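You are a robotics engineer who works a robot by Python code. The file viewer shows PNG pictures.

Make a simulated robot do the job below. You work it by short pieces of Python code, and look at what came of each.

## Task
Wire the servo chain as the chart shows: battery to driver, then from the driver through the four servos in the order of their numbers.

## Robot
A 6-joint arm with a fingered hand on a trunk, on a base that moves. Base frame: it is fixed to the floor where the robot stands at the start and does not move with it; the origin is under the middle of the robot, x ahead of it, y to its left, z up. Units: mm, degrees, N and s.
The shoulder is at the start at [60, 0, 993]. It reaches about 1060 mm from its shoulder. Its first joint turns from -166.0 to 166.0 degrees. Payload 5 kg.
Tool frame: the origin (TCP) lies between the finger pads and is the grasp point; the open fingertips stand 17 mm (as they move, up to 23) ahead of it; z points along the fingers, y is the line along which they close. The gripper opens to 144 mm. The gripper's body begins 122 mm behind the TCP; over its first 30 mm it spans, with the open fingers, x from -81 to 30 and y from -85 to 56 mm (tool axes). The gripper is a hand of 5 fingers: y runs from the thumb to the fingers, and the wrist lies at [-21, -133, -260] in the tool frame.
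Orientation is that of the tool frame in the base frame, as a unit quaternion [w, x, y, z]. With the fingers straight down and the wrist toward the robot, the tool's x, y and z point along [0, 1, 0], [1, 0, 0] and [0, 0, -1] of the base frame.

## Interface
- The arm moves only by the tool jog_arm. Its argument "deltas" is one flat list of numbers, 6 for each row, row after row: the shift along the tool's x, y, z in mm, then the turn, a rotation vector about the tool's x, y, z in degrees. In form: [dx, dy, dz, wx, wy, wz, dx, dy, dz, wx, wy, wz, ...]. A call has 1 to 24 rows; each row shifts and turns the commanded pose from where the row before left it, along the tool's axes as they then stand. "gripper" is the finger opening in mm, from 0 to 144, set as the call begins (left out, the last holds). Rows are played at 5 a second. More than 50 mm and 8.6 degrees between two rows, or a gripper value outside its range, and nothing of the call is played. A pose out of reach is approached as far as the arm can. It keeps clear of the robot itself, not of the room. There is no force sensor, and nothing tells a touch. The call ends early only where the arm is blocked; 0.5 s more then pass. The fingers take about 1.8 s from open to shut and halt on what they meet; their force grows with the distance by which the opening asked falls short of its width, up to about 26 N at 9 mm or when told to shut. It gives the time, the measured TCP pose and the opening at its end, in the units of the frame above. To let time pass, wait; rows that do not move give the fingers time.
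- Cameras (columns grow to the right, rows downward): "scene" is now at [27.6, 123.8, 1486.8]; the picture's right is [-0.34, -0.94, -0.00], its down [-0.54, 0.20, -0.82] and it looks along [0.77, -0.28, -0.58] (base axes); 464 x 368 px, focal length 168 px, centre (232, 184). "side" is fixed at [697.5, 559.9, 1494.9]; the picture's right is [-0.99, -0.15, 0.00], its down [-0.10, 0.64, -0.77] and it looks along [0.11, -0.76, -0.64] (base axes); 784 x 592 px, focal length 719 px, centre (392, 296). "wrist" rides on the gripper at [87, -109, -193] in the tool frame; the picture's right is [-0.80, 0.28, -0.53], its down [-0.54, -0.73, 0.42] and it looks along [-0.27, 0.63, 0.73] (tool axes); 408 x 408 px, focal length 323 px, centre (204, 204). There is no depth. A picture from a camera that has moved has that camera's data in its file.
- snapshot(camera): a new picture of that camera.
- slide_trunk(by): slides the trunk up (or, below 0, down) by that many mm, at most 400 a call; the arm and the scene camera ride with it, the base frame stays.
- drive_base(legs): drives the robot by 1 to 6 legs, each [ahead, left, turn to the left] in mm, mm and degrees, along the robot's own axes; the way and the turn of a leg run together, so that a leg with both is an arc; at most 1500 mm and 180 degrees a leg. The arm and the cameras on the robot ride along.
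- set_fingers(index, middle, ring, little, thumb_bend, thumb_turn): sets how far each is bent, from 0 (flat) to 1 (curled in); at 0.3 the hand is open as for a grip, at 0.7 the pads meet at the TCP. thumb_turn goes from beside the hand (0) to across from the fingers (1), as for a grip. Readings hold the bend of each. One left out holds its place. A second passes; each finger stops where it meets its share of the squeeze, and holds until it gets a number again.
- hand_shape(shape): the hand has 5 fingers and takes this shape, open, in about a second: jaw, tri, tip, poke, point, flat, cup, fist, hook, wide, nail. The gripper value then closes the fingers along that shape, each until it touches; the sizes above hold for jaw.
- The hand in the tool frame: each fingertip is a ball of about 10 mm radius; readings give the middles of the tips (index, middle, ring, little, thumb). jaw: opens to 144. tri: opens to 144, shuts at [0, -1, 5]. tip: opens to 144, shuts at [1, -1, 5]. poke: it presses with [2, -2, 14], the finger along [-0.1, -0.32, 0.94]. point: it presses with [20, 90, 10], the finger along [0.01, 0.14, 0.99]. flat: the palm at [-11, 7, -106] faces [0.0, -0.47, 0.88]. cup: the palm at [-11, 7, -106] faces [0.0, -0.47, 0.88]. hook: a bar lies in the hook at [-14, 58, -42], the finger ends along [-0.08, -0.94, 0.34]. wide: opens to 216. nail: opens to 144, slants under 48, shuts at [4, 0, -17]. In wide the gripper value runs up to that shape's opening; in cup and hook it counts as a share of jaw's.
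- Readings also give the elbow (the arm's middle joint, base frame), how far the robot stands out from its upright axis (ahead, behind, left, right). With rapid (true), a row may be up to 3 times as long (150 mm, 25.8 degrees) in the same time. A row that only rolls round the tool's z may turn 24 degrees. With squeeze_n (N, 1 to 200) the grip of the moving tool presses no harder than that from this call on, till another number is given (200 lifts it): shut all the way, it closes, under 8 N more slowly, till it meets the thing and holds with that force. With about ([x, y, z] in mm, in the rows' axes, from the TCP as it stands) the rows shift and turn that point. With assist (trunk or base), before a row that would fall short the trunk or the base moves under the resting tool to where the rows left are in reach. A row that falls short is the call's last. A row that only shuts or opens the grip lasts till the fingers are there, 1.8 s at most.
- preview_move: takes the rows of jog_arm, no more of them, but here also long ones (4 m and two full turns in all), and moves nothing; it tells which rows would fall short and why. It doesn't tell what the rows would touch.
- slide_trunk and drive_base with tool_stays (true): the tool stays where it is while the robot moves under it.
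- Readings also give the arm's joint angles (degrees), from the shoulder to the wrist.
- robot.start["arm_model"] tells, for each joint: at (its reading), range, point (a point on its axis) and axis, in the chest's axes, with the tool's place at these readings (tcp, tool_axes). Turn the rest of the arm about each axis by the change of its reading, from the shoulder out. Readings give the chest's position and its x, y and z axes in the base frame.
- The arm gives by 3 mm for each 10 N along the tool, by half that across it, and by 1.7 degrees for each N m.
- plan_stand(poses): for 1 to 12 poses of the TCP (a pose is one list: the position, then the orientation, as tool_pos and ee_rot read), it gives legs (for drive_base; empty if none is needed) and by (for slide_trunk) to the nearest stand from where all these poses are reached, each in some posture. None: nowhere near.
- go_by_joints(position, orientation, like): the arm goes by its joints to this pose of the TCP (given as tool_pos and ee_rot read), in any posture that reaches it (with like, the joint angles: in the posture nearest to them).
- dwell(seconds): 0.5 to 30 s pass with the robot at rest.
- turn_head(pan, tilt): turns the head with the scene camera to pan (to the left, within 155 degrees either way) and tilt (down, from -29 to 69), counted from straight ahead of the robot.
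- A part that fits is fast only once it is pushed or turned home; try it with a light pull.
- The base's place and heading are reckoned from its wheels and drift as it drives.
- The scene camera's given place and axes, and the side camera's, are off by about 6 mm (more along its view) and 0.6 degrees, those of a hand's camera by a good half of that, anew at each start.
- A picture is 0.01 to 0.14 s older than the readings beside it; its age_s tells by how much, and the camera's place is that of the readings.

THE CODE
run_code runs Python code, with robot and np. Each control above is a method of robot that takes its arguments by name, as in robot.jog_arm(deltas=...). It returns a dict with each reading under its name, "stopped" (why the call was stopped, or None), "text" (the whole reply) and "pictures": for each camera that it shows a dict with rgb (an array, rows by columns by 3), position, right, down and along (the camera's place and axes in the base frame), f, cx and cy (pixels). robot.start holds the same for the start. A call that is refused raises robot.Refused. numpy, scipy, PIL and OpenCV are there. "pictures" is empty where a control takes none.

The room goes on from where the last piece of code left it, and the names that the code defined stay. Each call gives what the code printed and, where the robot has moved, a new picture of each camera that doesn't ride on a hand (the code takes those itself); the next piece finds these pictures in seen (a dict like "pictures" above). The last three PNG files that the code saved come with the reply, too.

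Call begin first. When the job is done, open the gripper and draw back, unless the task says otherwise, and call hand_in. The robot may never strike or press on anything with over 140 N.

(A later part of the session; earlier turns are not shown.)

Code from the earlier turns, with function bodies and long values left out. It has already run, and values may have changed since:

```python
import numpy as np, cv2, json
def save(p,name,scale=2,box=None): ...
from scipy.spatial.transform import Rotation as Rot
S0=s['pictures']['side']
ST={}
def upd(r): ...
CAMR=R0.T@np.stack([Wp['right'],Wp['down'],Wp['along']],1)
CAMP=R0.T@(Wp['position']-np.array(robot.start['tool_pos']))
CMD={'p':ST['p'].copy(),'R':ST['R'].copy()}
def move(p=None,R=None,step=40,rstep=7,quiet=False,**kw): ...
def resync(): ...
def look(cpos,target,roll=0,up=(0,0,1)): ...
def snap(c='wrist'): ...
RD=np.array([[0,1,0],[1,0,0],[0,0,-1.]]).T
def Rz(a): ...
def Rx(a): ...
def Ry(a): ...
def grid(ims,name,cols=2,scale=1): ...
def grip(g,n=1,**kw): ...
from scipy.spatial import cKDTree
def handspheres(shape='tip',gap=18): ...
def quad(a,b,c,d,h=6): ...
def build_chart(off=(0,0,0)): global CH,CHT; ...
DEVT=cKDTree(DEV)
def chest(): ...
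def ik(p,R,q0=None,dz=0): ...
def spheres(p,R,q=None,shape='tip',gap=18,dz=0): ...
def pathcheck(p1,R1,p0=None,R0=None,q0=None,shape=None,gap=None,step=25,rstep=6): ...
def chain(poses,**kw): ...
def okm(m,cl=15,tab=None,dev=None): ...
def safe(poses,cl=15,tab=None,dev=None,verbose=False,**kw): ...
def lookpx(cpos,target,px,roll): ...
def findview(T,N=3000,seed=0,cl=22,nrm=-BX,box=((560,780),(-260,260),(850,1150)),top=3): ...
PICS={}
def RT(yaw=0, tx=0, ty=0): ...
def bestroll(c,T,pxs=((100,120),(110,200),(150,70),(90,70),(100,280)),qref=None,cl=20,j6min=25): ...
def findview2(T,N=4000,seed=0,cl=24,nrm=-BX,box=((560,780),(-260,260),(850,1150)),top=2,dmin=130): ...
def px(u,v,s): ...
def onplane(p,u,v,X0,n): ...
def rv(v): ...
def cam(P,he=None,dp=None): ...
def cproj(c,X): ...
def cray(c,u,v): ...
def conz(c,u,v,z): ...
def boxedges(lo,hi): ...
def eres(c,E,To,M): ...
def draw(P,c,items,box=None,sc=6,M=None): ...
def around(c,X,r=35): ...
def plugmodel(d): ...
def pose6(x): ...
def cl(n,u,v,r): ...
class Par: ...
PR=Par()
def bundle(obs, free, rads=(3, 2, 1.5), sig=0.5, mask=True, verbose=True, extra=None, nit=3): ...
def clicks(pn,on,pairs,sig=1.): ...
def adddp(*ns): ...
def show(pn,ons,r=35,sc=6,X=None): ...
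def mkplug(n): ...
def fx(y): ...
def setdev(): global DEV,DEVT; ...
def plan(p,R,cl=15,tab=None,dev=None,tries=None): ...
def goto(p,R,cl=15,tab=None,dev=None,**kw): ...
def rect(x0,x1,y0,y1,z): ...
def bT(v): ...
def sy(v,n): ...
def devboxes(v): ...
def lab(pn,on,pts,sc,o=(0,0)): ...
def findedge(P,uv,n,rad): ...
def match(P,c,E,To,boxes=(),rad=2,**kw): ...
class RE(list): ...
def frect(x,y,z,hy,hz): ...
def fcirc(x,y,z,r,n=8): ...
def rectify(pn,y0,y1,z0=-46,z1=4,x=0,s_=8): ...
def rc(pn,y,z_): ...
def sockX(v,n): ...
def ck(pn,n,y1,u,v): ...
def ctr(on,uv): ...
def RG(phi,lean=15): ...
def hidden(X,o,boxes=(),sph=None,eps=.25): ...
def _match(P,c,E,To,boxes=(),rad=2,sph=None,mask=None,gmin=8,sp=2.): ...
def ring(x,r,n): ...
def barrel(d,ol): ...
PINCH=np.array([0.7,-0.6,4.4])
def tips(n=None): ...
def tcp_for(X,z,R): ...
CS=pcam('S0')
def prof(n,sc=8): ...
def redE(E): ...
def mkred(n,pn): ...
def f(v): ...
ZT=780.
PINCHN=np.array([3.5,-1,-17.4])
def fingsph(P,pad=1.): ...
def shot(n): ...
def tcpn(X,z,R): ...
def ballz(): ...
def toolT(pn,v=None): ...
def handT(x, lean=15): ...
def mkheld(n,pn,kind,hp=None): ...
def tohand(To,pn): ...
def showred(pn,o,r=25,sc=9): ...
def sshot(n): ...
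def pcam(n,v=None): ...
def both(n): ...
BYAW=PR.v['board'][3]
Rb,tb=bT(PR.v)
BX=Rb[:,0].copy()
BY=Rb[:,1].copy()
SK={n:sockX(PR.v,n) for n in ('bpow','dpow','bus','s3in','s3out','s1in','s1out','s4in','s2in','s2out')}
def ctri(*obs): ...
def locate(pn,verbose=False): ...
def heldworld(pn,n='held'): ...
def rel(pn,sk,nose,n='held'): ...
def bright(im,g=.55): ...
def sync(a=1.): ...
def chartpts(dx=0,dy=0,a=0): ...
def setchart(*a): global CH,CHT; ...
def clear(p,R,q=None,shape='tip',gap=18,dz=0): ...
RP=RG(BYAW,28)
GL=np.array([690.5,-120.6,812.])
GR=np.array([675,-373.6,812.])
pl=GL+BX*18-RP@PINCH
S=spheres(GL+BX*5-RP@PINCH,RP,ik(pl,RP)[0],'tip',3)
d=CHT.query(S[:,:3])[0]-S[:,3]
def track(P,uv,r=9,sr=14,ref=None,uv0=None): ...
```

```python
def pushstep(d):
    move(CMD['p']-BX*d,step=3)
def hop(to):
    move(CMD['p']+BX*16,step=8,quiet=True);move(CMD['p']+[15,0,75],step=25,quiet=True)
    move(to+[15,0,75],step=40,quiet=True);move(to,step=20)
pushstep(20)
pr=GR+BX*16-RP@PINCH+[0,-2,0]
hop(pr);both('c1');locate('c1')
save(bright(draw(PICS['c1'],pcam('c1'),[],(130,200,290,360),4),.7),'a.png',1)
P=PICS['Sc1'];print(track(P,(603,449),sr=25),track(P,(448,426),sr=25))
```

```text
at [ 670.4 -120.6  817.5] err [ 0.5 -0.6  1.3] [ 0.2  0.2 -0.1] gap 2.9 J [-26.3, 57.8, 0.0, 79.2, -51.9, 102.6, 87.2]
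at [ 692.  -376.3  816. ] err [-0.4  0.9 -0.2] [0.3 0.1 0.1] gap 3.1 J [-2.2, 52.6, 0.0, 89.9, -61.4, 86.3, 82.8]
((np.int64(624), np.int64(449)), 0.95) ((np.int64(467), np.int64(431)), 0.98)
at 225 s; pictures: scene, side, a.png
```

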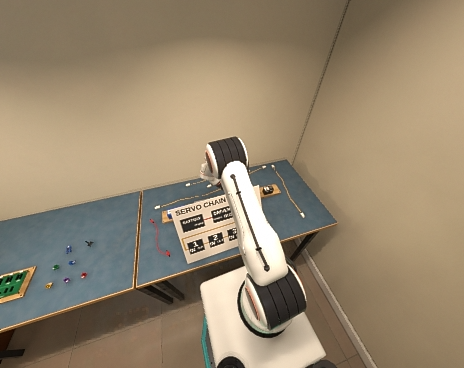

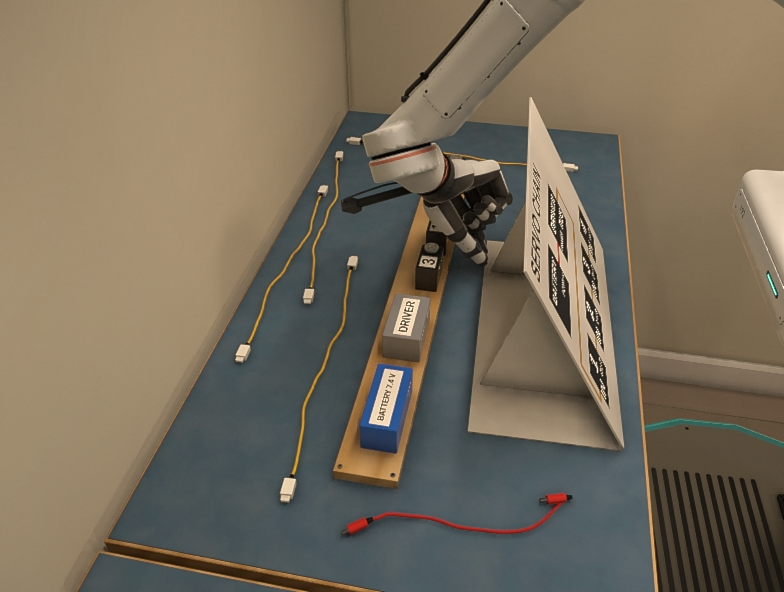

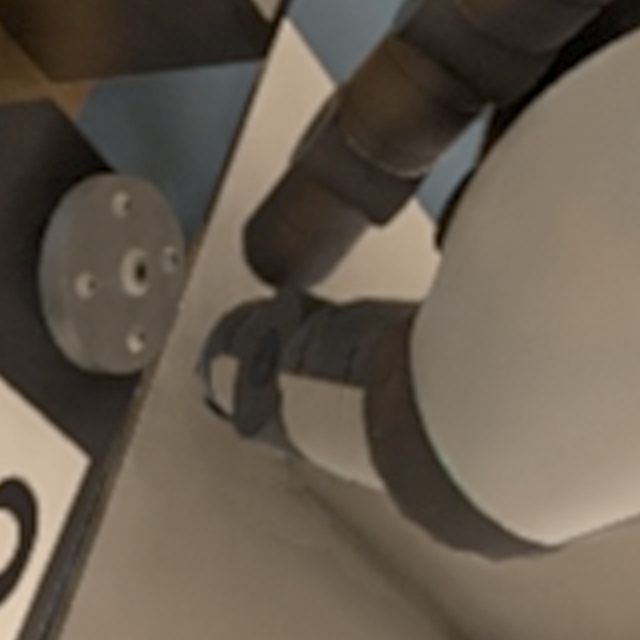

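```python
A0=conz(CS,603.5,449.5,ZT+1);B0=conz(CS,448.5,426.5,ZT+2);CC=np.array([606,-242,0.])
LAST={'f':(624,449),'r':(468,431)}
def chartpose(P=None,sr=30):
    P=P or snap('side');f,s1=track(P,(603,449),sr=sr,uv0=LAST['f']);r_,s2=track(P,(448,426),sr=sr,uv0=LAST['r']);LAST['f'],LAST['r']=f,r_
    A=conz(CS,f[0]+.5,f[1]+.5,ZT+1);B=conz(CS,r_[0]+.5,r_[1]+.5,ZT+2)
    a=np.degrees(np.arctan2(*(B-A)[1::-1])-np.arctan2(*(B0-A0)[1::-1]));d=(A+B)/2-((((A0+B0)/2-CC))@Rz(a).T+CC)
    print('chart shift',d[:2],'turn %.1f'%a,s1,s2);return d[0],d[1],a
def cxf(X,cp): return (X-CC)@Rz(cp[2]).T+CC+[cp[0],cp[1],0]
cp_=chartpose(PICS['Sc1']);print(cxf(np.array([683.2,-374.4,783]),cp_),conz(CS,491,271.5,783))
g=conz(CS,491,271.5,783)+[-8,0,29]
move(g+BX*12-RP@PINCH+[0,-1,0],step=4)
pushstep(36)
both('c2');cp_=chartpose(PICS['Sc2'])
```

```text
chart shift [-15.9   0.4] turn 2.5 0.95 0.98
[ 673.  -370.5  783. ] [ 673.2 -366.3  783. ]
at [ 679.4 -368.2  815.4] err [ 0.8  0.5 -0.8] [ 0.3 -0.1  0. ] gap 3.1 J [-3.1, 51.2, 0.0, 93.0, -60.6, 84.9, 84.8]
at [ 645.1 -367.   815.8] err [ 2.4 -0.4 -0.4] [0.4 0.1 0.2] gap 3.1 J [-3.3, 47.7, 0.0, 100.4, -59.8, 81.1, 88.7]
chart shift [-32.5   6.7] turn 0.2 0.95 0.98
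at 229 s; pictures: scene, side
```

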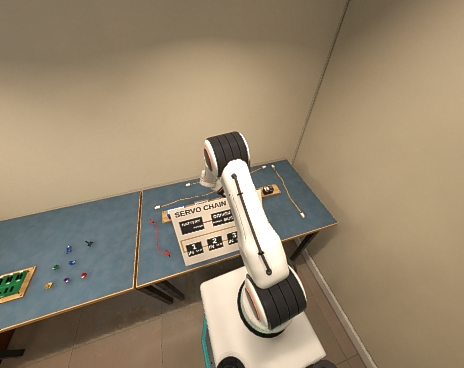

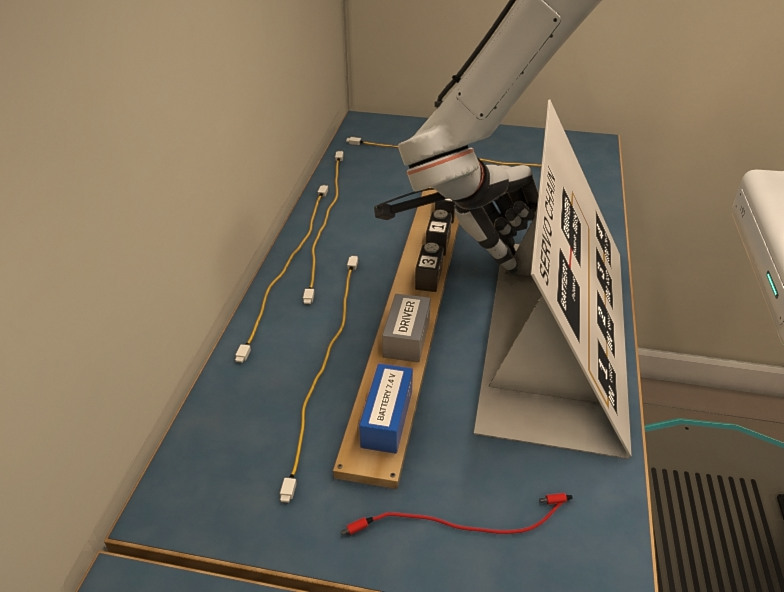

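```python
pushstep(9);cp_=chartpose()
g=cxf(np.array([699.3,-122,783]),cp_)+[-8,0,29]
hop(g+BX*14-RP@PINCH)
pushstep(14+7);cp_=chartpose()
move(CMD['p']+BX*25,step=8,quiet=True);move(CMD['p']+[40,0,90],RG(BYAW,15),quiet=True)
setchart(*cp_);print(clear(ST['p'],ST['R']))
```

```text
at [ 634.7 -365.8  815.5] err [ 1.   0.3 -0.8] [0.4 0.1 0.1] gap 3.1 J [-3.5, 47.0, 0.0, 102.1, -59.6, 80.2, 89.7]
chart shift [-40.1   8.9] turn -1.1 0.96 0.99
at [ 670.6 -116.2  816.6] err [1.7 0.3 0.4] [ 0.3 -0.1  0.1] gap 3.1 J [-26.7, 57.7, 0.0, 79.3, -51.6, 102.3, 87.6]
at [ 649.7 -116.   817.4] err [ 1.7 -0.7  1.2] [ 0.3 -0.1  0.1] gap 3.1 J [-27.5, 55.4, 0.0, 84.0, -49.8, 99.6, 90.1]
chart shift [-40.    8.7] turn 0.3 0.72 0.98
at [ 717.1 -117.6  906.9] err [ 4.2 -0.9  0.7] [ 0.2 -0.1 -0.1] gap 3.1 J [-27.1, 45.0, 0.0, 84.8, -55.3, 99.5, 94.9]
{'chart': 38, 'dev': 62, 'table': 112, 'wall': 173, 'rwall': 704}
at 240 s; pictures: scene, side
```

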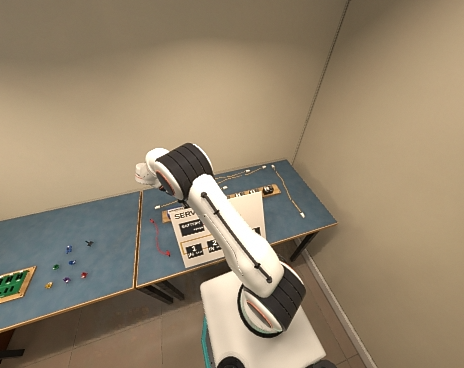

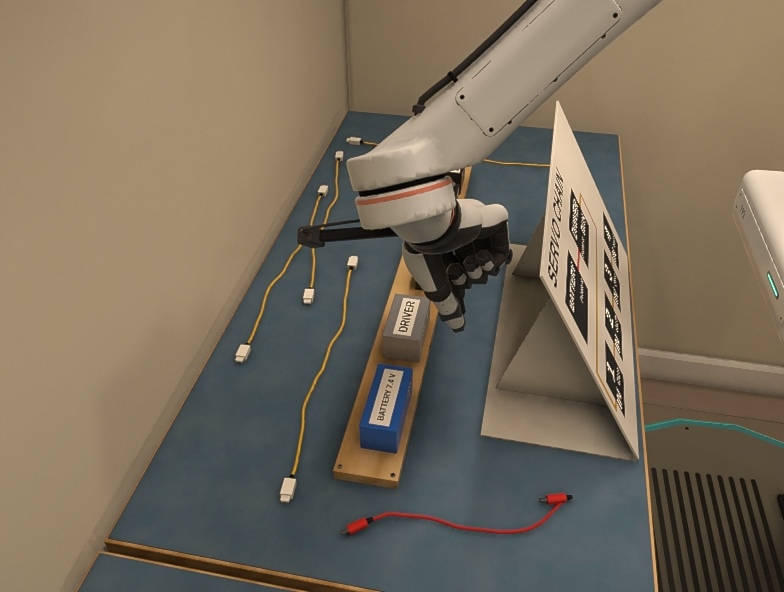

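```python
_move=move
def move(p=None,R=None,step=40,rstep=7,quiet=False,free=.6,**kw):
    ok=_move(p,R,step,rstep,True if quiet else False,**kw) if not quiet else _quietmove(p,R,step,rstep,**kw)
    if ok and free: sync(free)
    return ok
def _quietmove(p,R,step,rstep,**kw):
    import io,contextlib
    b=io.StringIO()
    with contextlib.redirect_stdout(b): ok=_move(p,R,step,rstep,True,**kw)
    if not ok or np.linalg.norm(ST['p']-CMD['p'])>6: print(b.getvalue())
    return ok
sync(.9)
def handT(x,lean=0):
    Rl=np.diag([1.,-1,-1]);R,t=pose6(x);return Rl@R,Rl@t
def tohand(To,pn):
    Rt,t=toolT(pn);M=(Rt@np.diag([1.,-1,-1])).T
    a=Rot.from_matrix(M@To[0]).as_euler('ZYX',degrees=True);return np.r_[M@(To[1]-t),a]
def RG(phi,lean=0): return Rz(phi-90)@RD@Ry(-lean)
def redF(pn):
    P=PICS[pn];f=P['rgb'].astype(np.float32);r=np.clip((f[...,0]-(f[...,1]+f[...,2])/2-15)*2.,0,255);P['F']=np.dstack([r,r*0,f[...,1]*.3]).astype(np.float32)
def sideplug(a,b,z):
    A_,B_=conz(CS,*a,z),conz(CS,*b,z);return A_,B_,np.degrees(np.arctan2(*(B_-A_)[1::-1]))
A_,B_,ph=sideplug((366,522),(347,530),785.3);print(A_,B_,ph)
goto([780,100,860],RG(ph),cl=15)
upd(robot.hand_shape(shape='nail'));grip(21)
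move(tcpn(B_-13*Rz(ph)[:,0],815,RG(ph)),RG(ph))
shot('r7');redF('r7');PR.add('rA',[*B_,ph,0,0],[5,5,.01,10,.01,.01])
o=mkred('rA','r7');_=bundle([o],['rA'],rads=(6,3,1.5));save(bright(showred(*o,r=35,sc=7),.7),'a.png',1)
```

```text
[794.8 114.7 785.3] [814.1 127.6 785.3] 33.60462387448124
at [777.3  99.1 860.5] err [-2.7 -0.9  0.5] [-0.4  0.2  0.1] gap 3.1 J [-45.3, 55.7, 0.0, 72.1, -62.6, 79.4, 99.8]
at [801.4 120.5 798. ] err [0.5 2.9 0.4] [0.3 0.1 0.1] gap 21.1 J [-45.0, 66.9, 0.0, 60.4, -62.2, 78.7, 99.8]
n 27 med|r| 0.10
rA [813.44, 127.32, 785.3, 37.17, -0.0, -0.0] +- [0.16, 0.21, 0.01, 1.15, 0.01, 0.01]
at 247 s; pictures: scene, side, a.png
```

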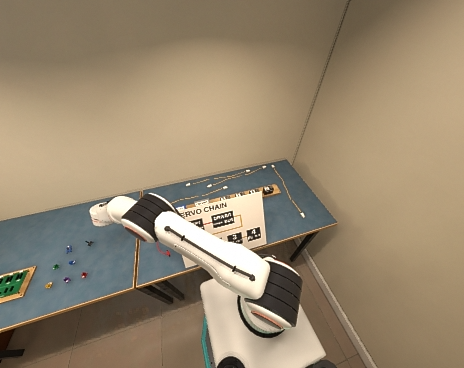

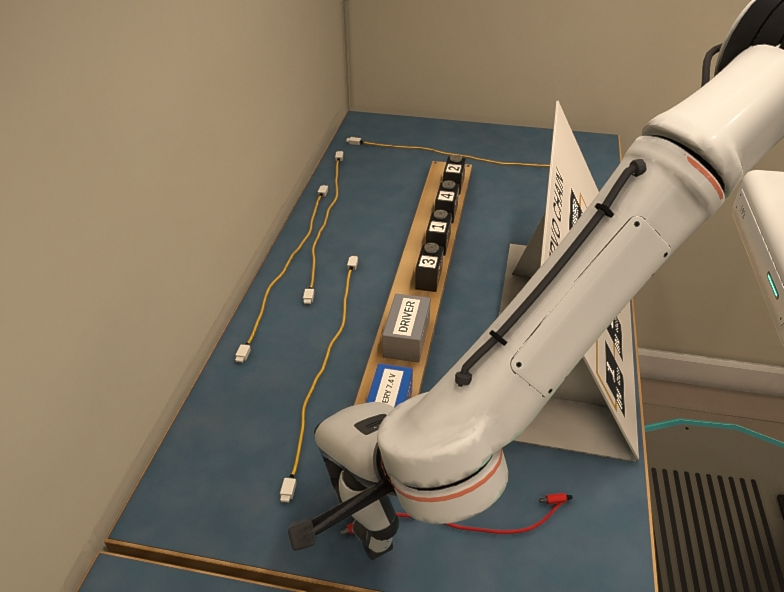

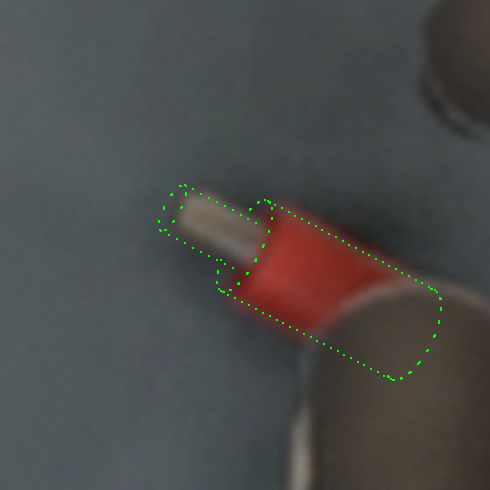

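```python
def touchdown(gp,R,z0=795,zmin=787.5,verbose=True):
    move(tcpn(gp,z0,R),R,step=5,quiet=True);move(tcpn(gp,z0,R),R,quiet=True,free=.5)
    z_=z0;log=[(z_,round(ballz(),1))];prev=ballz()
    z_=792.
    while z_>=zmin:
        move(tcpn(gp,z_,R),R,step=3,quiet=True,free=0);log.append((z_,round(ballz(),1)))
        if ballz()-z_>1.3+max(0,log[0][1]-z0): break
        z_-=1
    if verbose: print('touch',[(a,float(b)) for a,b in log])
    return z_
To=pose6(PR.v['rA']);gp=To[1]+To[0]@[-13.5,0,0];Rg=RG(PR.v['rA'][3])
zt_=touchdown(gp,Rg)
move(CMD['p']+[0,0,.7],quiet=True,free=0)
r=grip(0,n=1,squeeze_n=5);r=grip(0,n=5);print(r['finger_gap'],tips().tolist(),ballz())
shot('g0')
move(CMD['p']+[0,0,12],step=4,free=0);shot('g1');print(tips().tolist())
r=grip(0,n=5,squeeze_n=10);shot('g2');print(r['finger_gap'],tips().tolist())
def crops(ns,box=(172,235,242,305),sc=6,name='a.png'): grid([bright(draw(PICS[n],pcam(n),[],box,sc),.65) for n in ns],name,min(4,len(ns)))
crops(['g0','g1','g2'])
```

```text
touch [(795, 796.3), (792.0, 790.8), (791.0, 790.8), (790.0, 790.5), (789.0, 790.5), (788.0, 791.6)]
7.3 [[4.2, 12.7, -16.9], [3.4, -13.9, -18.5]] 790.5829525405964
at [799.3 116.1 782.6] err [-1.2 -0.2 -0.7] [-0.6 -0.1 -0.1] gap 6.6 J [-45.0, 66.9, 0.0, 63.0, -63.1, 74.8, 100.7]
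[[5.2, 13.4, -16.2], [3.4, -13.9, -18.5]]
5.7 [[5.6, 11.6, -15.4], [2.4, -12.8, -18.8]]
at 257 s; pictures: scene, side, a.png
```

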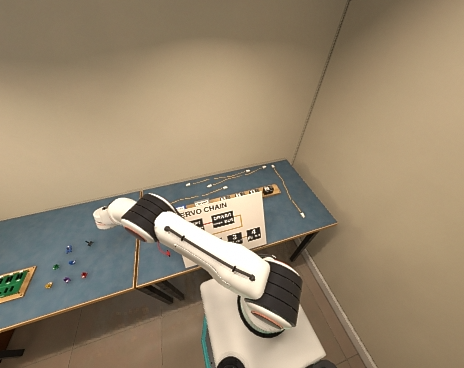

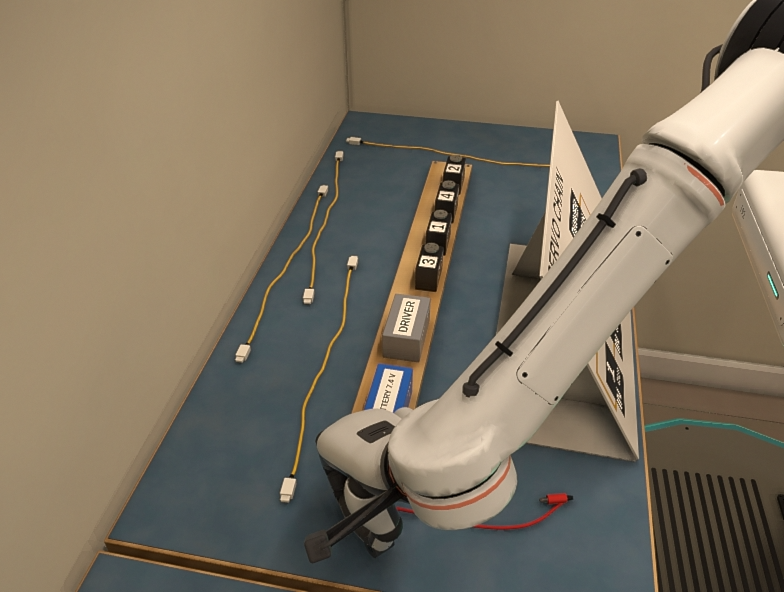

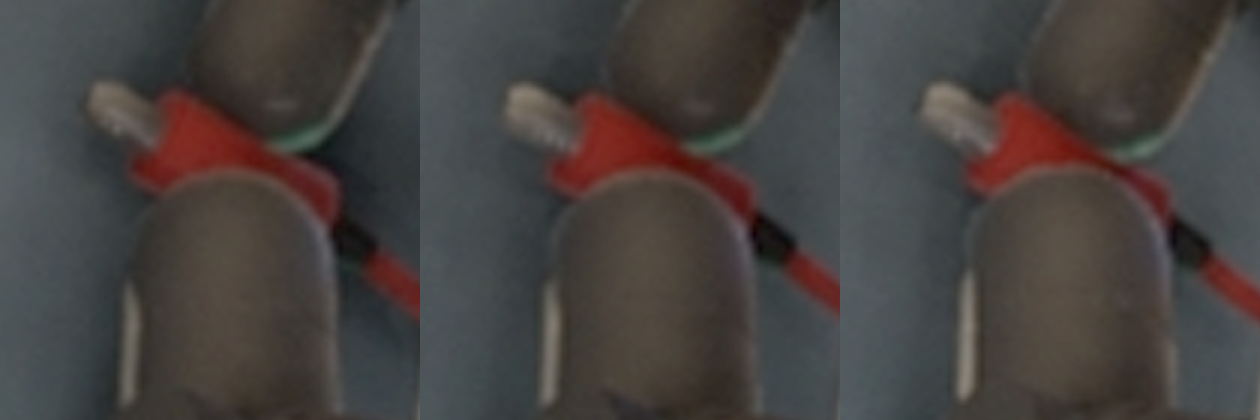

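```python
r=grip(0,n=5,squeeze_n=15);shot('g3');print(r['finger_gap'],tips().tolist())
upd(robot.dwell(seconds=6));shot('g4');print(ST['r']['finger_gap'],tips().tolist())
PR.v['redd'][:]=[22,10.8,8,5.3]
redF('g0');PR.m['rA'][:]=PR.v['rA'];o=mkred('rA','g0');_=bundle([o],['rA'],rads=(3,2,1.5))
h0=tohand(pose6(PR.v['rA']),'g0');print('in hand at grasp',h0)
ims=[bright(showred(*o,r=28,sc=7),.7)]
for pn in ('g2','g3','g4'):
    redF(pn);PR.add('held',h0,[1,.3,3,2,8,.01]);o=mkheld('held',pn,'red');_=bundle([o],['held'],rads=(2.5,1.5,1.5));ims.append(bright(showred(*o,r=28,sc=7),.7))
grid(ims,'a.png',4)
```

```text
4.8 [[5.6, 11.6, -15.4], [2.4, -12.8, -18.8]]
3.7 [[5.6, 10.9, -17.1], [4.3, -12.7, -18.0]]
n 24 med|r| 0.21
rA [812.28, 126.59, 785.3, 39.72, 0.0, 0.0] +- [0.17, 0.25, 0.01, 1.02, 0.01, 0.01]
in hand at grasp [15.5  1.2 12.2  2.6 -0.2  0.3]
n 21 med|r| 0.25
held [15.34, 1.18, 11.15, 2.56, -0.65, 0.34] +- [0.33, 0.29, 0.57, 1.23, 2.0, 0.01]
n 15 med|r| 0.21
held [15.49, 1.19, 10.66, 3.03, -1.75, 0.34] +- [0.41, 0.29, 0.58, 1.85, 3.34, 0.01]
n 21 med|r| 0.26
held [14.99, 1.23, 10.1, 1.73, 1.95, 0.34] +- [0.32, 0.29, 0.6, 1.19, 1.8, 0.01]
at 264 s; pictures: scene, side, a.png
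```

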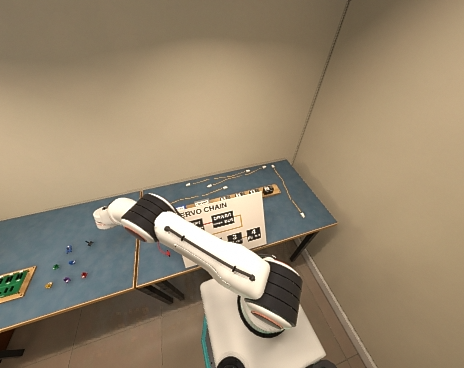

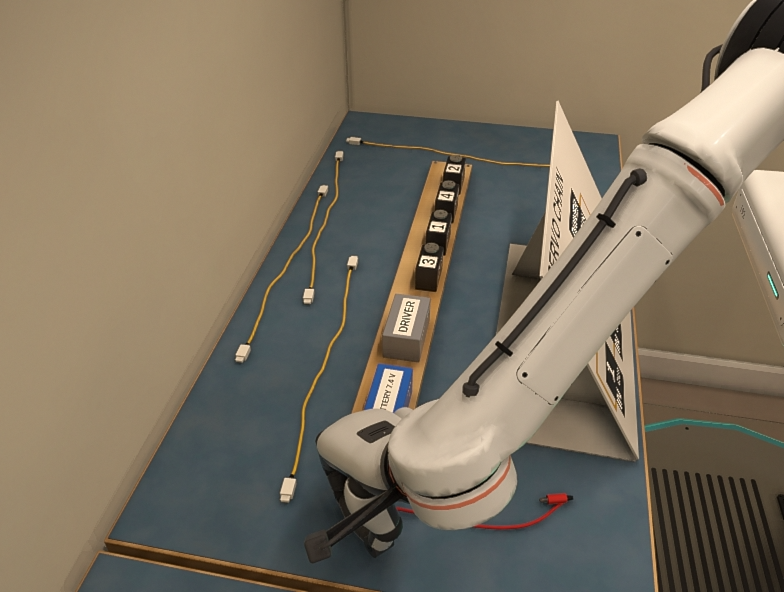

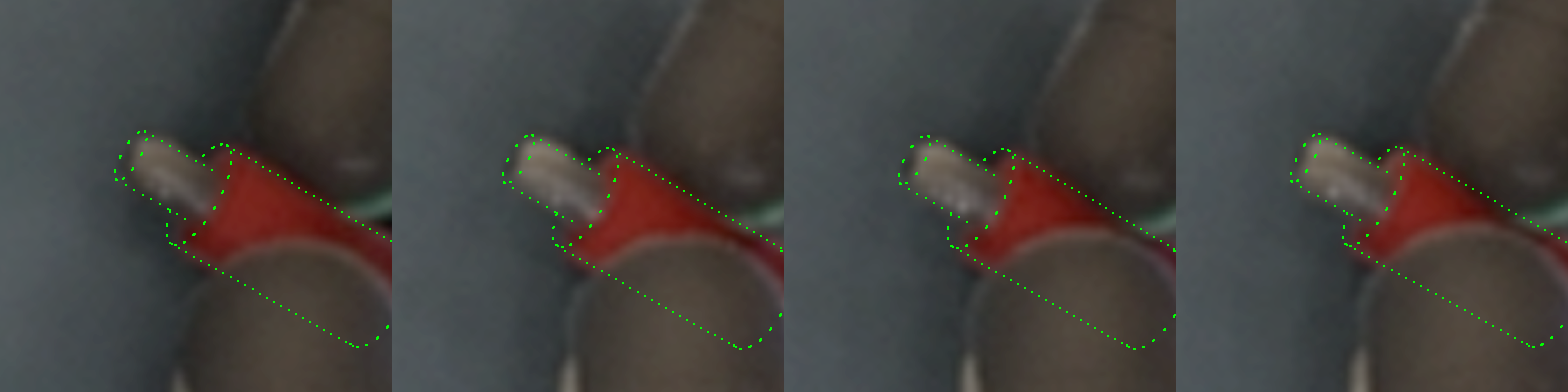

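```python
move(tcpn(gp,792.5,Rg),Rg,step=4,quiet=True,free=0);grip(19)
move(tcpn(gp,789.3,Rg),Rg,step=3,quiet=True,free=0)
r=grip(0,n=1,squeeze_n=6);r=grip(0,n=4);print(r['finger_gap'],tips().tolist(),ballz())
shot('g0');redF('g0');PR.m['rA'][:]=PR.v['rA'];o=mkred('rA','g0');_=bundle([o],['rA'],rads=(3,2,1.5),verbose=False)
h0=tohand(pose6(PR.v['rA']),'g0');print('in hand at grasp',h0)
move(CMD['p']+[0,0,25],step=6,free=.5,quiet=True)
def standoff(sk,h,nose,d,R=None):
    R=RG(BYAW) if R is None else R
    Rh,th=handT(h);return SK[sk]-BX*d-R@(th+Rh[:,0]*nose)
ps=standoff('dpow',h0,8,14)
safe([(np.array([740,100,825.]),RG(15)),(np.array([715,20,822.]),RG(BYAW)),(ps+[-5,0,6],RG(BYAW)),(ps,RG(BYAW))],step=12,rstep=4,cl=6)
both('m5');locate('m5',True);redF('m5')
PR.add('held',h0,[1,.4,2,3,8,.01]);o=mkheld('held','m5','red');_=bundle([o],['held'],rads=(3,2,1.5))
o2=mkheld('held','Sm5','red','m5');rel('m5','dpow',8)
grid([bright(showred(*o,r=30,sc=9)),bright(showred(*o2,r=30,sc=9))],'a.png',2);crops(['g0','m5'],name='b.png')
```

```text
6.4 [[4.0, 11.8, -16.7], [3.0, -15.0, -17.6]] 790.6829354080687
in hand at grasp [14.2  1.3 12.1  2.8 -0.3  0.3]
at [ 723.7 -155.6  803.7] err [-0.5  0.2 -1.2] [ 0.   0.  -0.1] gap 5.4 J [-26.9, 47.8, 0.0, 98.3, -56.4, 70.8, 126.7]
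m5 dp [1.21, 0.62, -0.28, -0.1, 0.15, -0.07] [0.11, 0.09, 0.23, 0.05, 0.18, 0.03]
n 36 med|r| 0.25
held [14.8, 1.12, 12.79, 1.16, -0.04, 0.27] +- [0.35, 0.37, 0.69, 1.24, 1.7, 0.01]
m5 tip rel socket (in,left,up) [-12.73, 0.43, -0.85] yaw,pitch,roll [1.0, 0.1, 0.3]
at 279 s; pictures: scene, side, a.png, b.png
```

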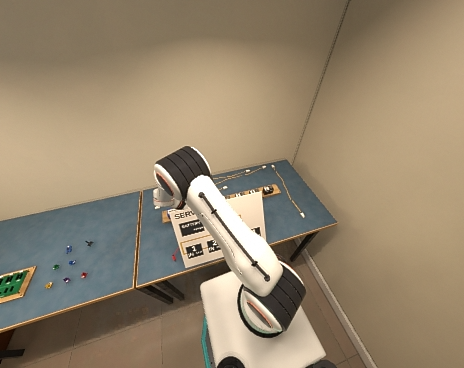

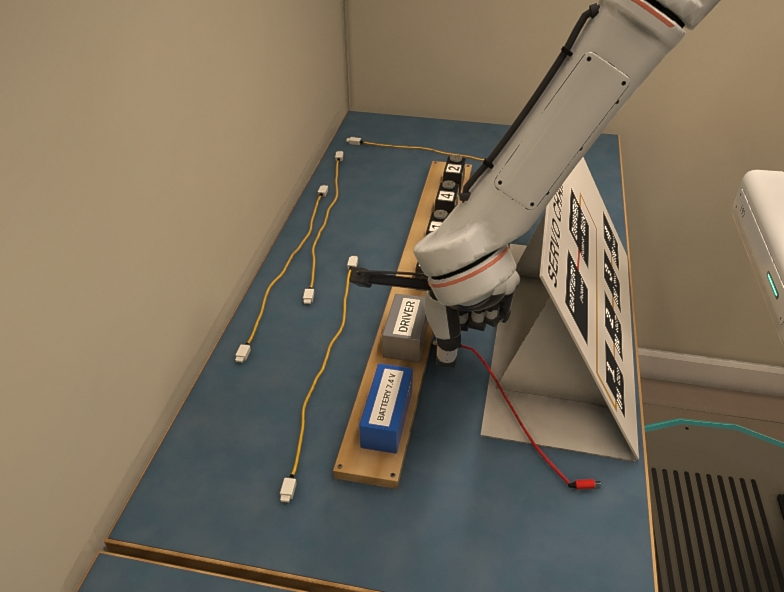

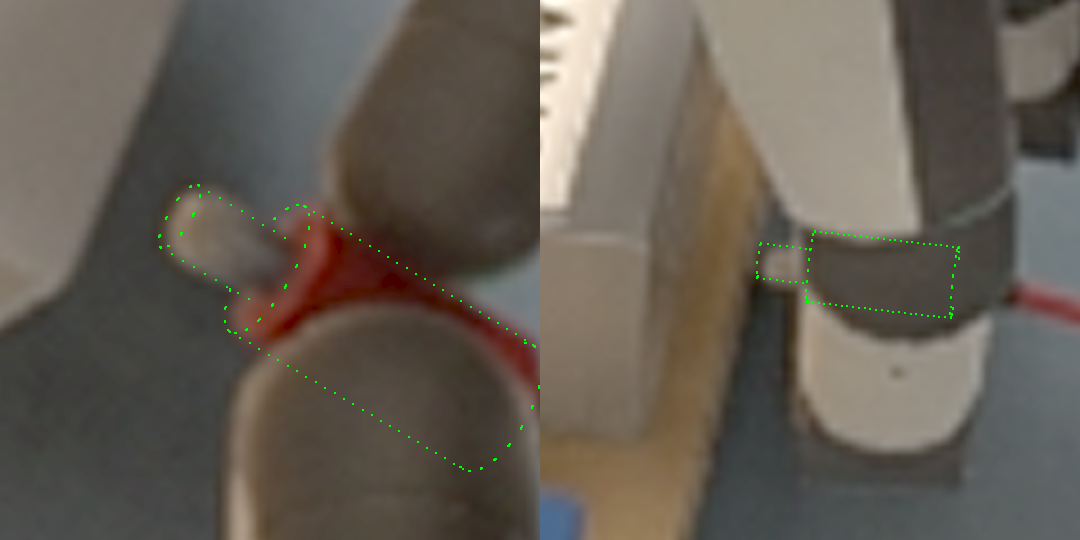

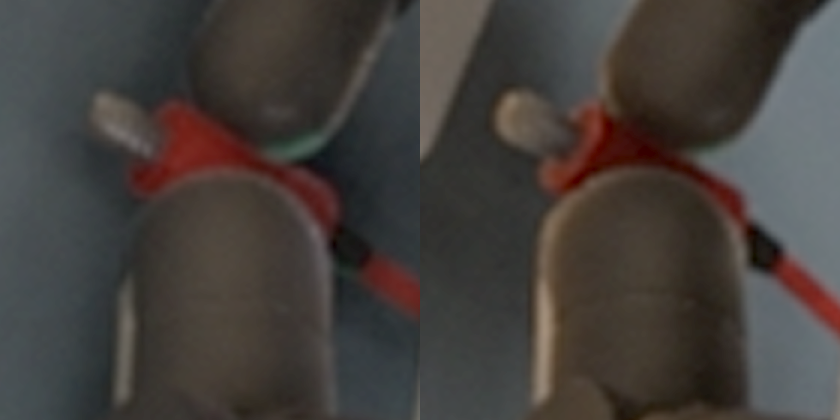

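```python
PR.v['held'][:]=[14.5,1.3,12.0,1.5,0,0]
NP=[0]
def meas(sk,nose,side=False):
    NP[0]+=1;n='k%d'%NP[0]
    (both if side else shot)(n);locate(n);d,a=rel(n,sk,nose);return n,d
def nudge(d,step=1.,free=0):
    move(CMD['p']+Rb@np.array(d,float),step=step,quiet=True,free=free)
n,d=meas('dpow',8)
nudge([-4-d[0],-d[1],-d[2]],3);n,d=meas('dpow',8)
nudge([-1.5-d[0],-d[1],-d[2]],2);n,d=meas('dpow',8,True);ns=[n]
for i in range(3):
    nudge([1.7,0,0],1);n,d=meas('dpow',8,True);ns.append(n);print('   lag',Rb.T@(ST['p']-CMD['p']),ST['r']['finger_gap'])
crops(ns,(160,225,245,305),5)
grid([bright(draw(PICS['S'+n],CS,[],around(CS,SK['dpow'],22),9)) for n in ns],'b.png',4)
```

```text
k1 tip rel socket (in,left,up) [-13.2, 0.55, -1.23] yaw,pitch,roll [1.4, 0.1, 0.1]
k2 tip rel socket (in,left,up) [-5.27, -1.92, -1.84] yaw,pitch,roll [1.4, 0.1, 0.1]
k3 tip rel socket (in,left,up) [-1.04, 2.33, 0.73] yaw,pitch,roll [1.4, 0.0, 0.2]
k4 tip rel socket (in,left,up) [0.51, -0.52, 2.37] yaw,pitch,roll [1.4, 0.0, 0.1]
   lag [-0.3 -1.   0.3] 5.3
k5 tip rel socket (in,left,up) [1.91, 0.14, 1.49] yaw,pitch,roll [1.4, 0.0, 0.1]
   lag [-0.5 -1.3 -0.3] 5.0
k6 tip rel socket (in,left,up) [4.21, 1.83, 3.25] yaw,pitch,roll [1.4, 0.1, 0.1]
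   lag [-1.   0.1  0.6] 5.1
at 285 s; pictures: scene, side, a.png, b.png
```

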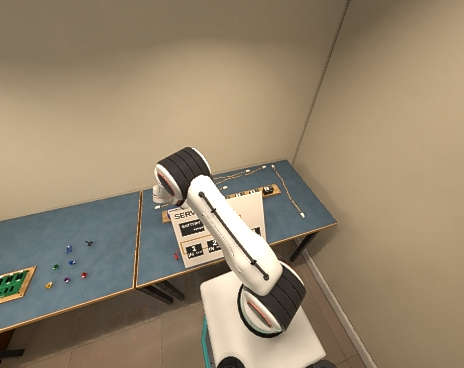

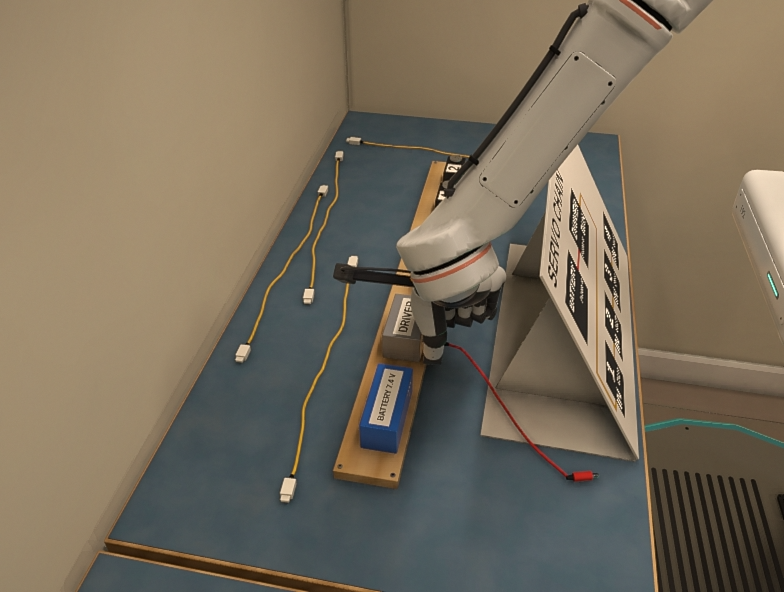

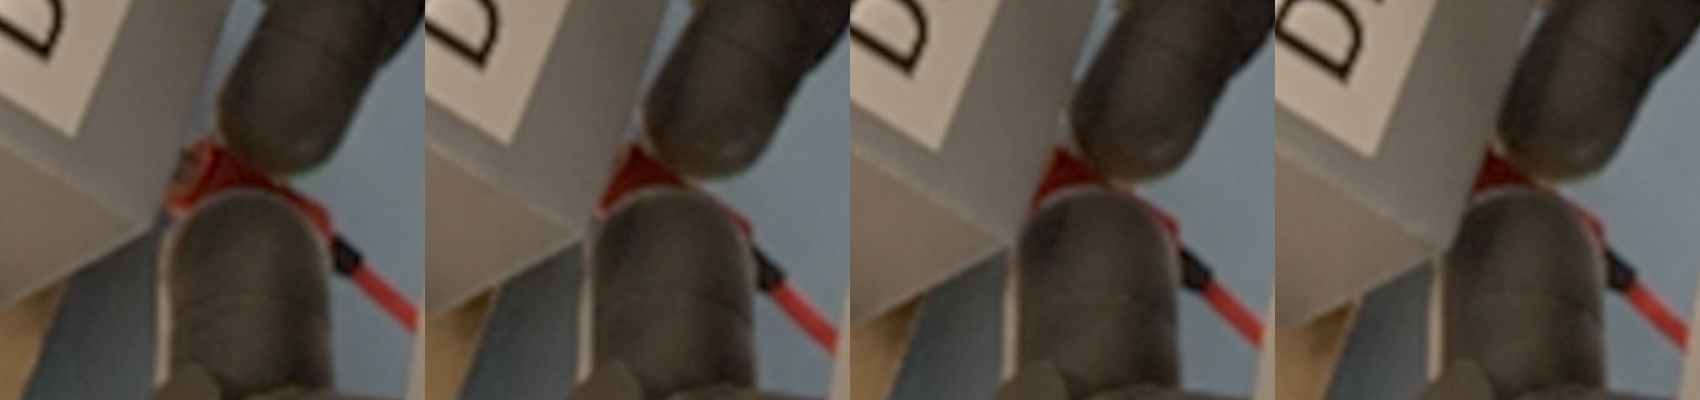

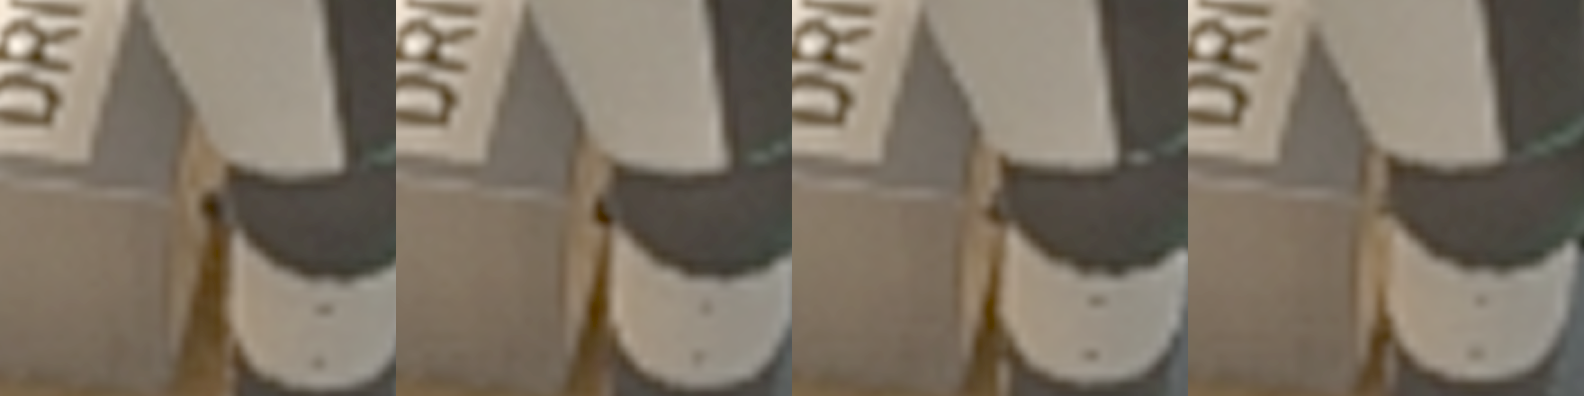

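```python
def fixtp(P):
    C=np.stack([P['right'],P['down'],P['along']],1);u,_,vt=np.linalg.svd(C);P['tR']=(u@vt)@CAMR.T
    old=P.get('tp');P['tp']=np.array(P['position'])-P['tR']@CAMP;return None if old is None else P['tp']-old
for n in ['g0','m5']+['k%d'%i for i in range(1,7)]:
    print(n,'tp shift',fixtp(PICS[n]),'dp',PR.v['dp_'+n])
def _shot(n):
    P=snap();fixtp(P);P['J']=ST['r']['joint angles'];PICS[n]=P;return P
print('in hand at grasp',tohand(pose6(PR.v['rA']),'g0'))
PR.add('held',tohand(pose6(PR.v['rA']),'g0'),[1,.4,2,3,8,.01]);o=mkheld('held','m5','red');_=bundle([o],['held'],rads=(3,2,1.5))
for n in ['m5']+['k%d'%i for i in range(1,7)]: rel(n,'dpow',8)
```

```text
g0 tp shift [-1.8  0.4  0.6] dp [0. 0. 0. 0. 0. 0.]
m5 tp shift [-1.8 -0.1 -0.1] dp [ 1.2  0.6 -0.3 -0.1  0.2 -0.1]
k1 tp shift [-1.3 -0.2  0. ] dp [ 1.   0.5  0.1 -0.   0.1 -0.1]
k2 tp shift [-0.2  2.   1.2] dp [ 0.2  0.2 -0.6 -0.1  0.2 -0. ]
k3 tp shift [-0.6 -0.1  0.5] dp [ 0.1  0.3 -0.4 -0.1  0.1 -0.1]
k4 tp shift [-0.4  2.7 -1.1] dp [ 0.1 -0.8 -0.2  0.   0.1 -0.1]
k5 tp shift [-1.1  1.7  0.1] dp [ 0.   0.1 -0.4 -0.   0.1 -0.1]
k6 tp shift [-1.9  0.2 -1.2] dp [ 1.2  0.4  0.4 -0.1  0.1 -0. ]
in hand at grasp [15.4 -0.2 11.4  2.8 -0.3  0.3]
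n 32 med|r| 0.08
held [14.3, -0.11, 11.27, 4.01, -6.54, 0.27] +- [0.29, 0.36, 0.62, 1.07, 1.4, 0.01]
m5 tip rel socket (in,left,up) [-15.13, -0.6, -1.53] yaw,pitch,roll [3.9, -6.4, 0.3]
k1 tip rel socket (in,left,up) [-14.8, -0.76, -1.03] yaw,pitch,roll [3.9, -6.5, 0.4]
k2 tip rel socket (in,left,up) [-5.84, -1.03, -0.49] yaw,pitch,roll [3.9, -6.5, 0.4]
k3 tip rel socket (in,left,up) [-1.92, 1.17, 1.39] yaw,pitch,roll [3.9, -6.5, 0.4]
k4 tip rel socket (in,left,up) [-0.28, 1.11, 1.49] yaw,pitch,roll [3.9, -6.5, 0.4]
k5 tip rel socket (in,left,up) [0.48, 0.68, 1.74] yaw,pitch,roll [3.9, -6.5, 0.4]
k6 tip rel socket (in,left,up) [2.04, 0.9, 2.21] yaw,pitch,roll [3.9, -6.5, 0.4]
at 285 s; pictures: none, as the robot has not moved
```

```python
nudge([0.5,-.7,-1.2],1,);grip(0,n=2,squeeze_n=12)
ns=[]
for i in range(4):
    n,d=meas('dpow',8,True);ns.append(n);print('   lag',Rb.T@(ST['p']-CMD['p']),ST['r']['finger_gap'])
    if i<3: nudge([2,0,0],1)
crops(ns,(160,225,245,305),5)
```

```text
k7 tip rel socket (in,left,up) [2.96, 0.06, 1.26] yaw,pitch,roll [3.9, -6.7, 0.4]
   lag [-0.1 -1.9  1.1] 3.7
k8 tip rel socket (in,left,up) [3.82, -0.1, 1.04] yaw,pitch,roll [3.9, -6.6, 0.4]
   lag [-1.7 -2.3  0.7] 3.6
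k9 tip rel socket (in,left,up) [5.27, -0.02, 0.99] yaw,pitch,roll [3.8, -6.6, 0.4]
   lag [-3.1 -0.9 -0. ] 3.7
k10 tip rel socket (in,left,up) [6.65, -0.28, 1.26] yaw,pitch,roll [3.8, -6.6, 0.4]
   lag [-3.  -1.4  0.5] 3.8
at 289 s; pictures: scene, side, a.png
```

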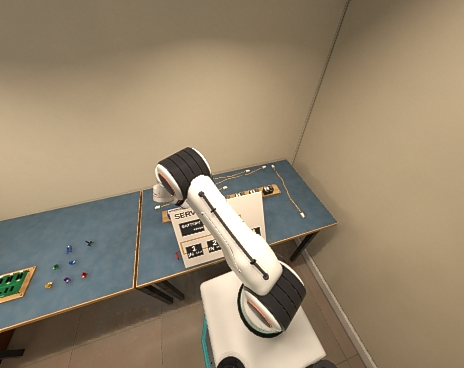

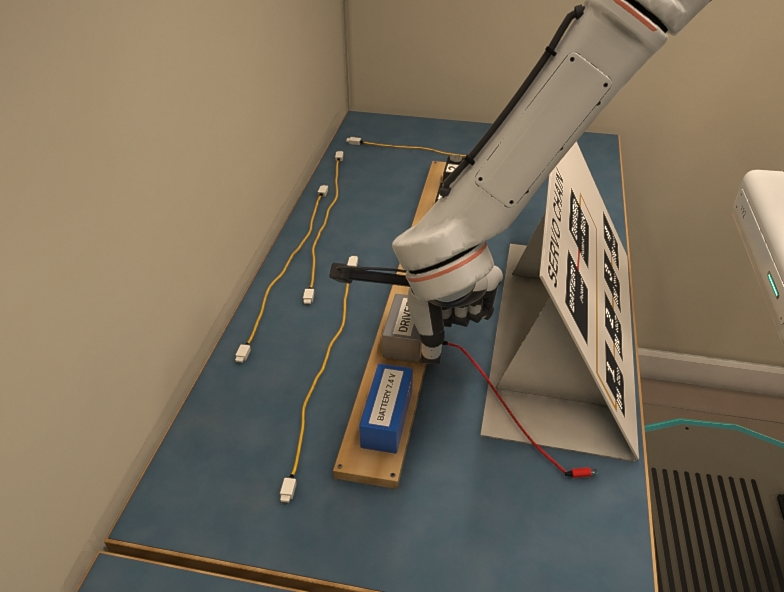

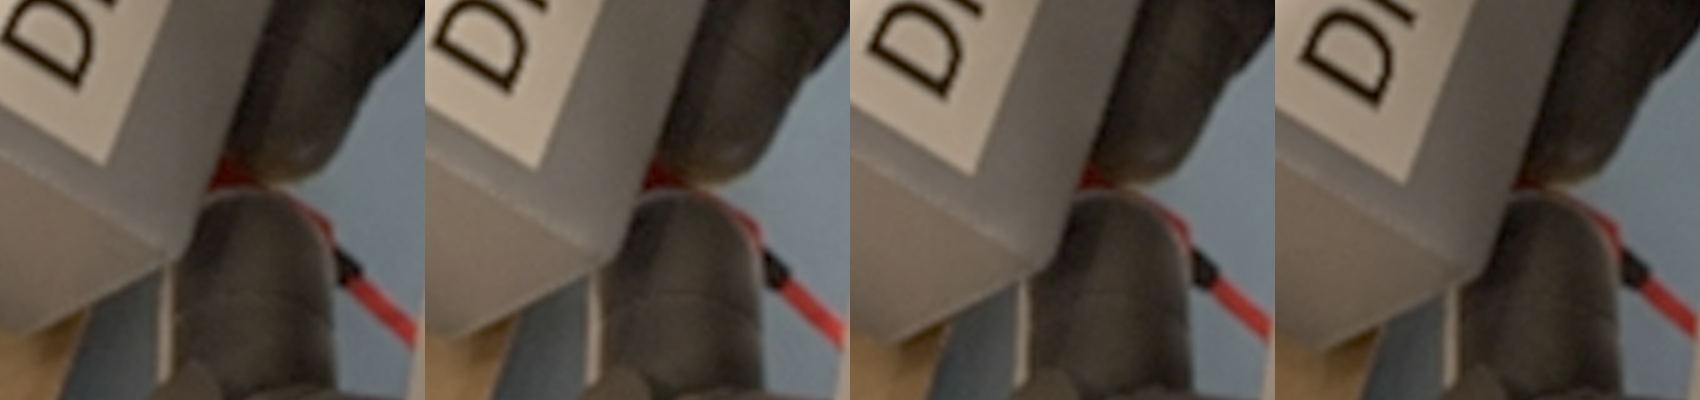

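```python
nudge([-2,0.8,0],1);grip(20,n=2)
nudge([-8,0,0],4);nudge([-12,0,22],8,free=.5)
both('v1');locate('v1');redF('v1')
def seatpose(sk,depth,nose): return [*(SK[sk]-BX*(nose-depth)),BYAW,0,0]
PR.add('rA',seatpose('dpow',5,8),[4,1,1,5,5,.01])
o=mkred('rA','v1');o2=mkred('rA','Sv1');redF('Sv1')
_=bundle([o,o2],['rA'],rads=(4,2,1.5));print('shoulder rel socket',Rb.T@(PR.v['rA'][:3]-SK['dpow']))
grid([bright(showred(*o,r=30,sc=9)),bright(showred(*o2,r=30,sc=9))],'a.png',2)
```

```text
n 67 med|r| 0.15
rA [756.82, -155.93, 816.3, -0.36, -6.0, 0.0] +- [0.14, 0.29, 0.42, 0.97, 1.17, 0.01]
shoulder rel socket [-3.7  0.1 -0.6]
at 294 s; pictures: scene, side, a.png
```

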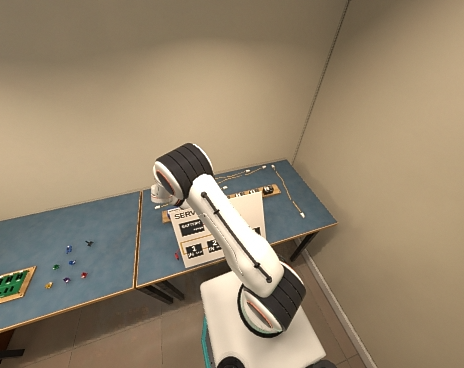

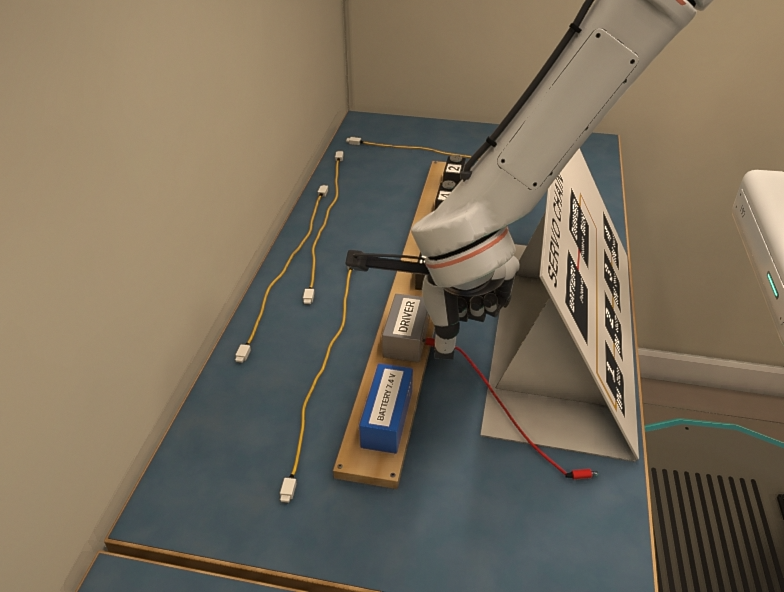

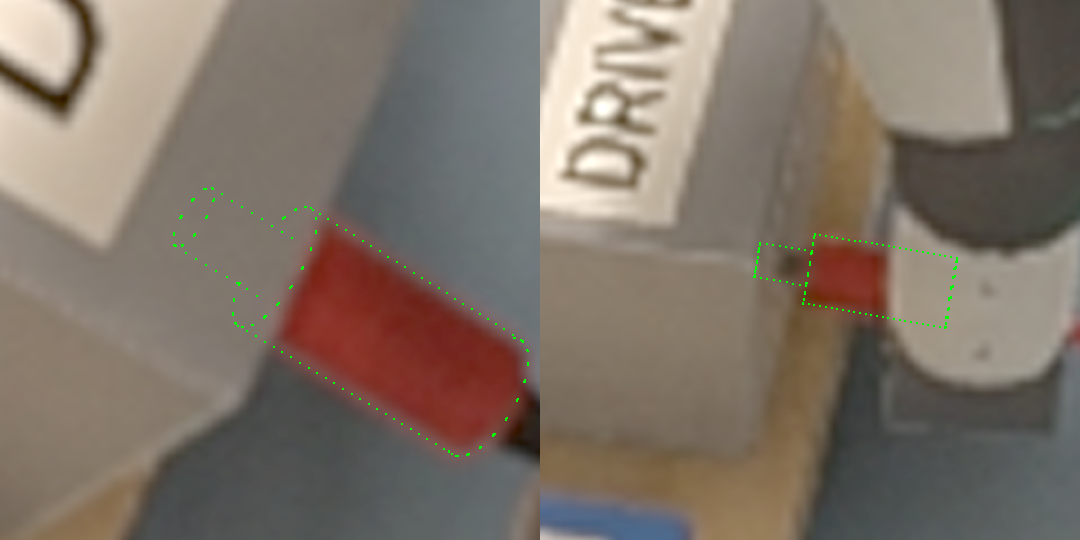

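```python
R_=RG(BYAW);To=pose6(PR.v['rA']);g=To[1]+To[0]@[-17,0,0]
move(g+[0,0,12]-R_@PINCHN,R_,step=8,quiet=True);move(g+[0,0,.5]-R_@PINCHN,R_,step=4)
grip(0,n=3,squeeze_n=18);print(ST['r']['finger_gap'],tips().tolist())
nudge([0,0,1.5])
def handpos():
    NP[0]+=1;n='k%d'%NP[0];both(n);locate(n);return n,Rb.T@(toolT(n)[1]-tb)
n0,h_0=handpos();c_0=Rb.T@CMD['p'];ns=[n0]
for i in range(5):
    nudge([1.5,0,0],1);n,h_=handpos();ns.append(n);print('cmd',Rb.T@CMD['p']-c_0,'hand',np.round(h_-h_0,2),'gap',ST['r']['finger_gap'])
crops([ns[0],ns[2],ns[4],ns[5]],(160,225,245,305),5)
```

```text
at [ 736.8 -156.1  797.6] err [ 0.4  0.5 -0. ] [-0.1  0.2 -0.1] gap 20.4 J [-26.2, 49.9, 0.0, 95.3, -56.7, 71.6, 125.3]
4.3 [[5.8, 10.2, -15.8], [3.6, -15.4, -20.0]]
cmd [1.5 0.  0. ] hand [ 0.3  0.  -0.2] gap 4.3
cmd [3. 0. 0.] hand [ 0.3  0.  -0.4] gap 4.3
cmd [4.5 0.  0. ] hand [ 0.8 -0.3 -0.2] gap 4.2
cmd [6. 0. 0.] hand [ 1.9 -0.8 -1.3] gap 4.1
cmd [7.5 0.  0. ] hand [ 2.6 -0.7 -1.3] gap 4.1
at 303 s; pictures: scene, side, a.png
```

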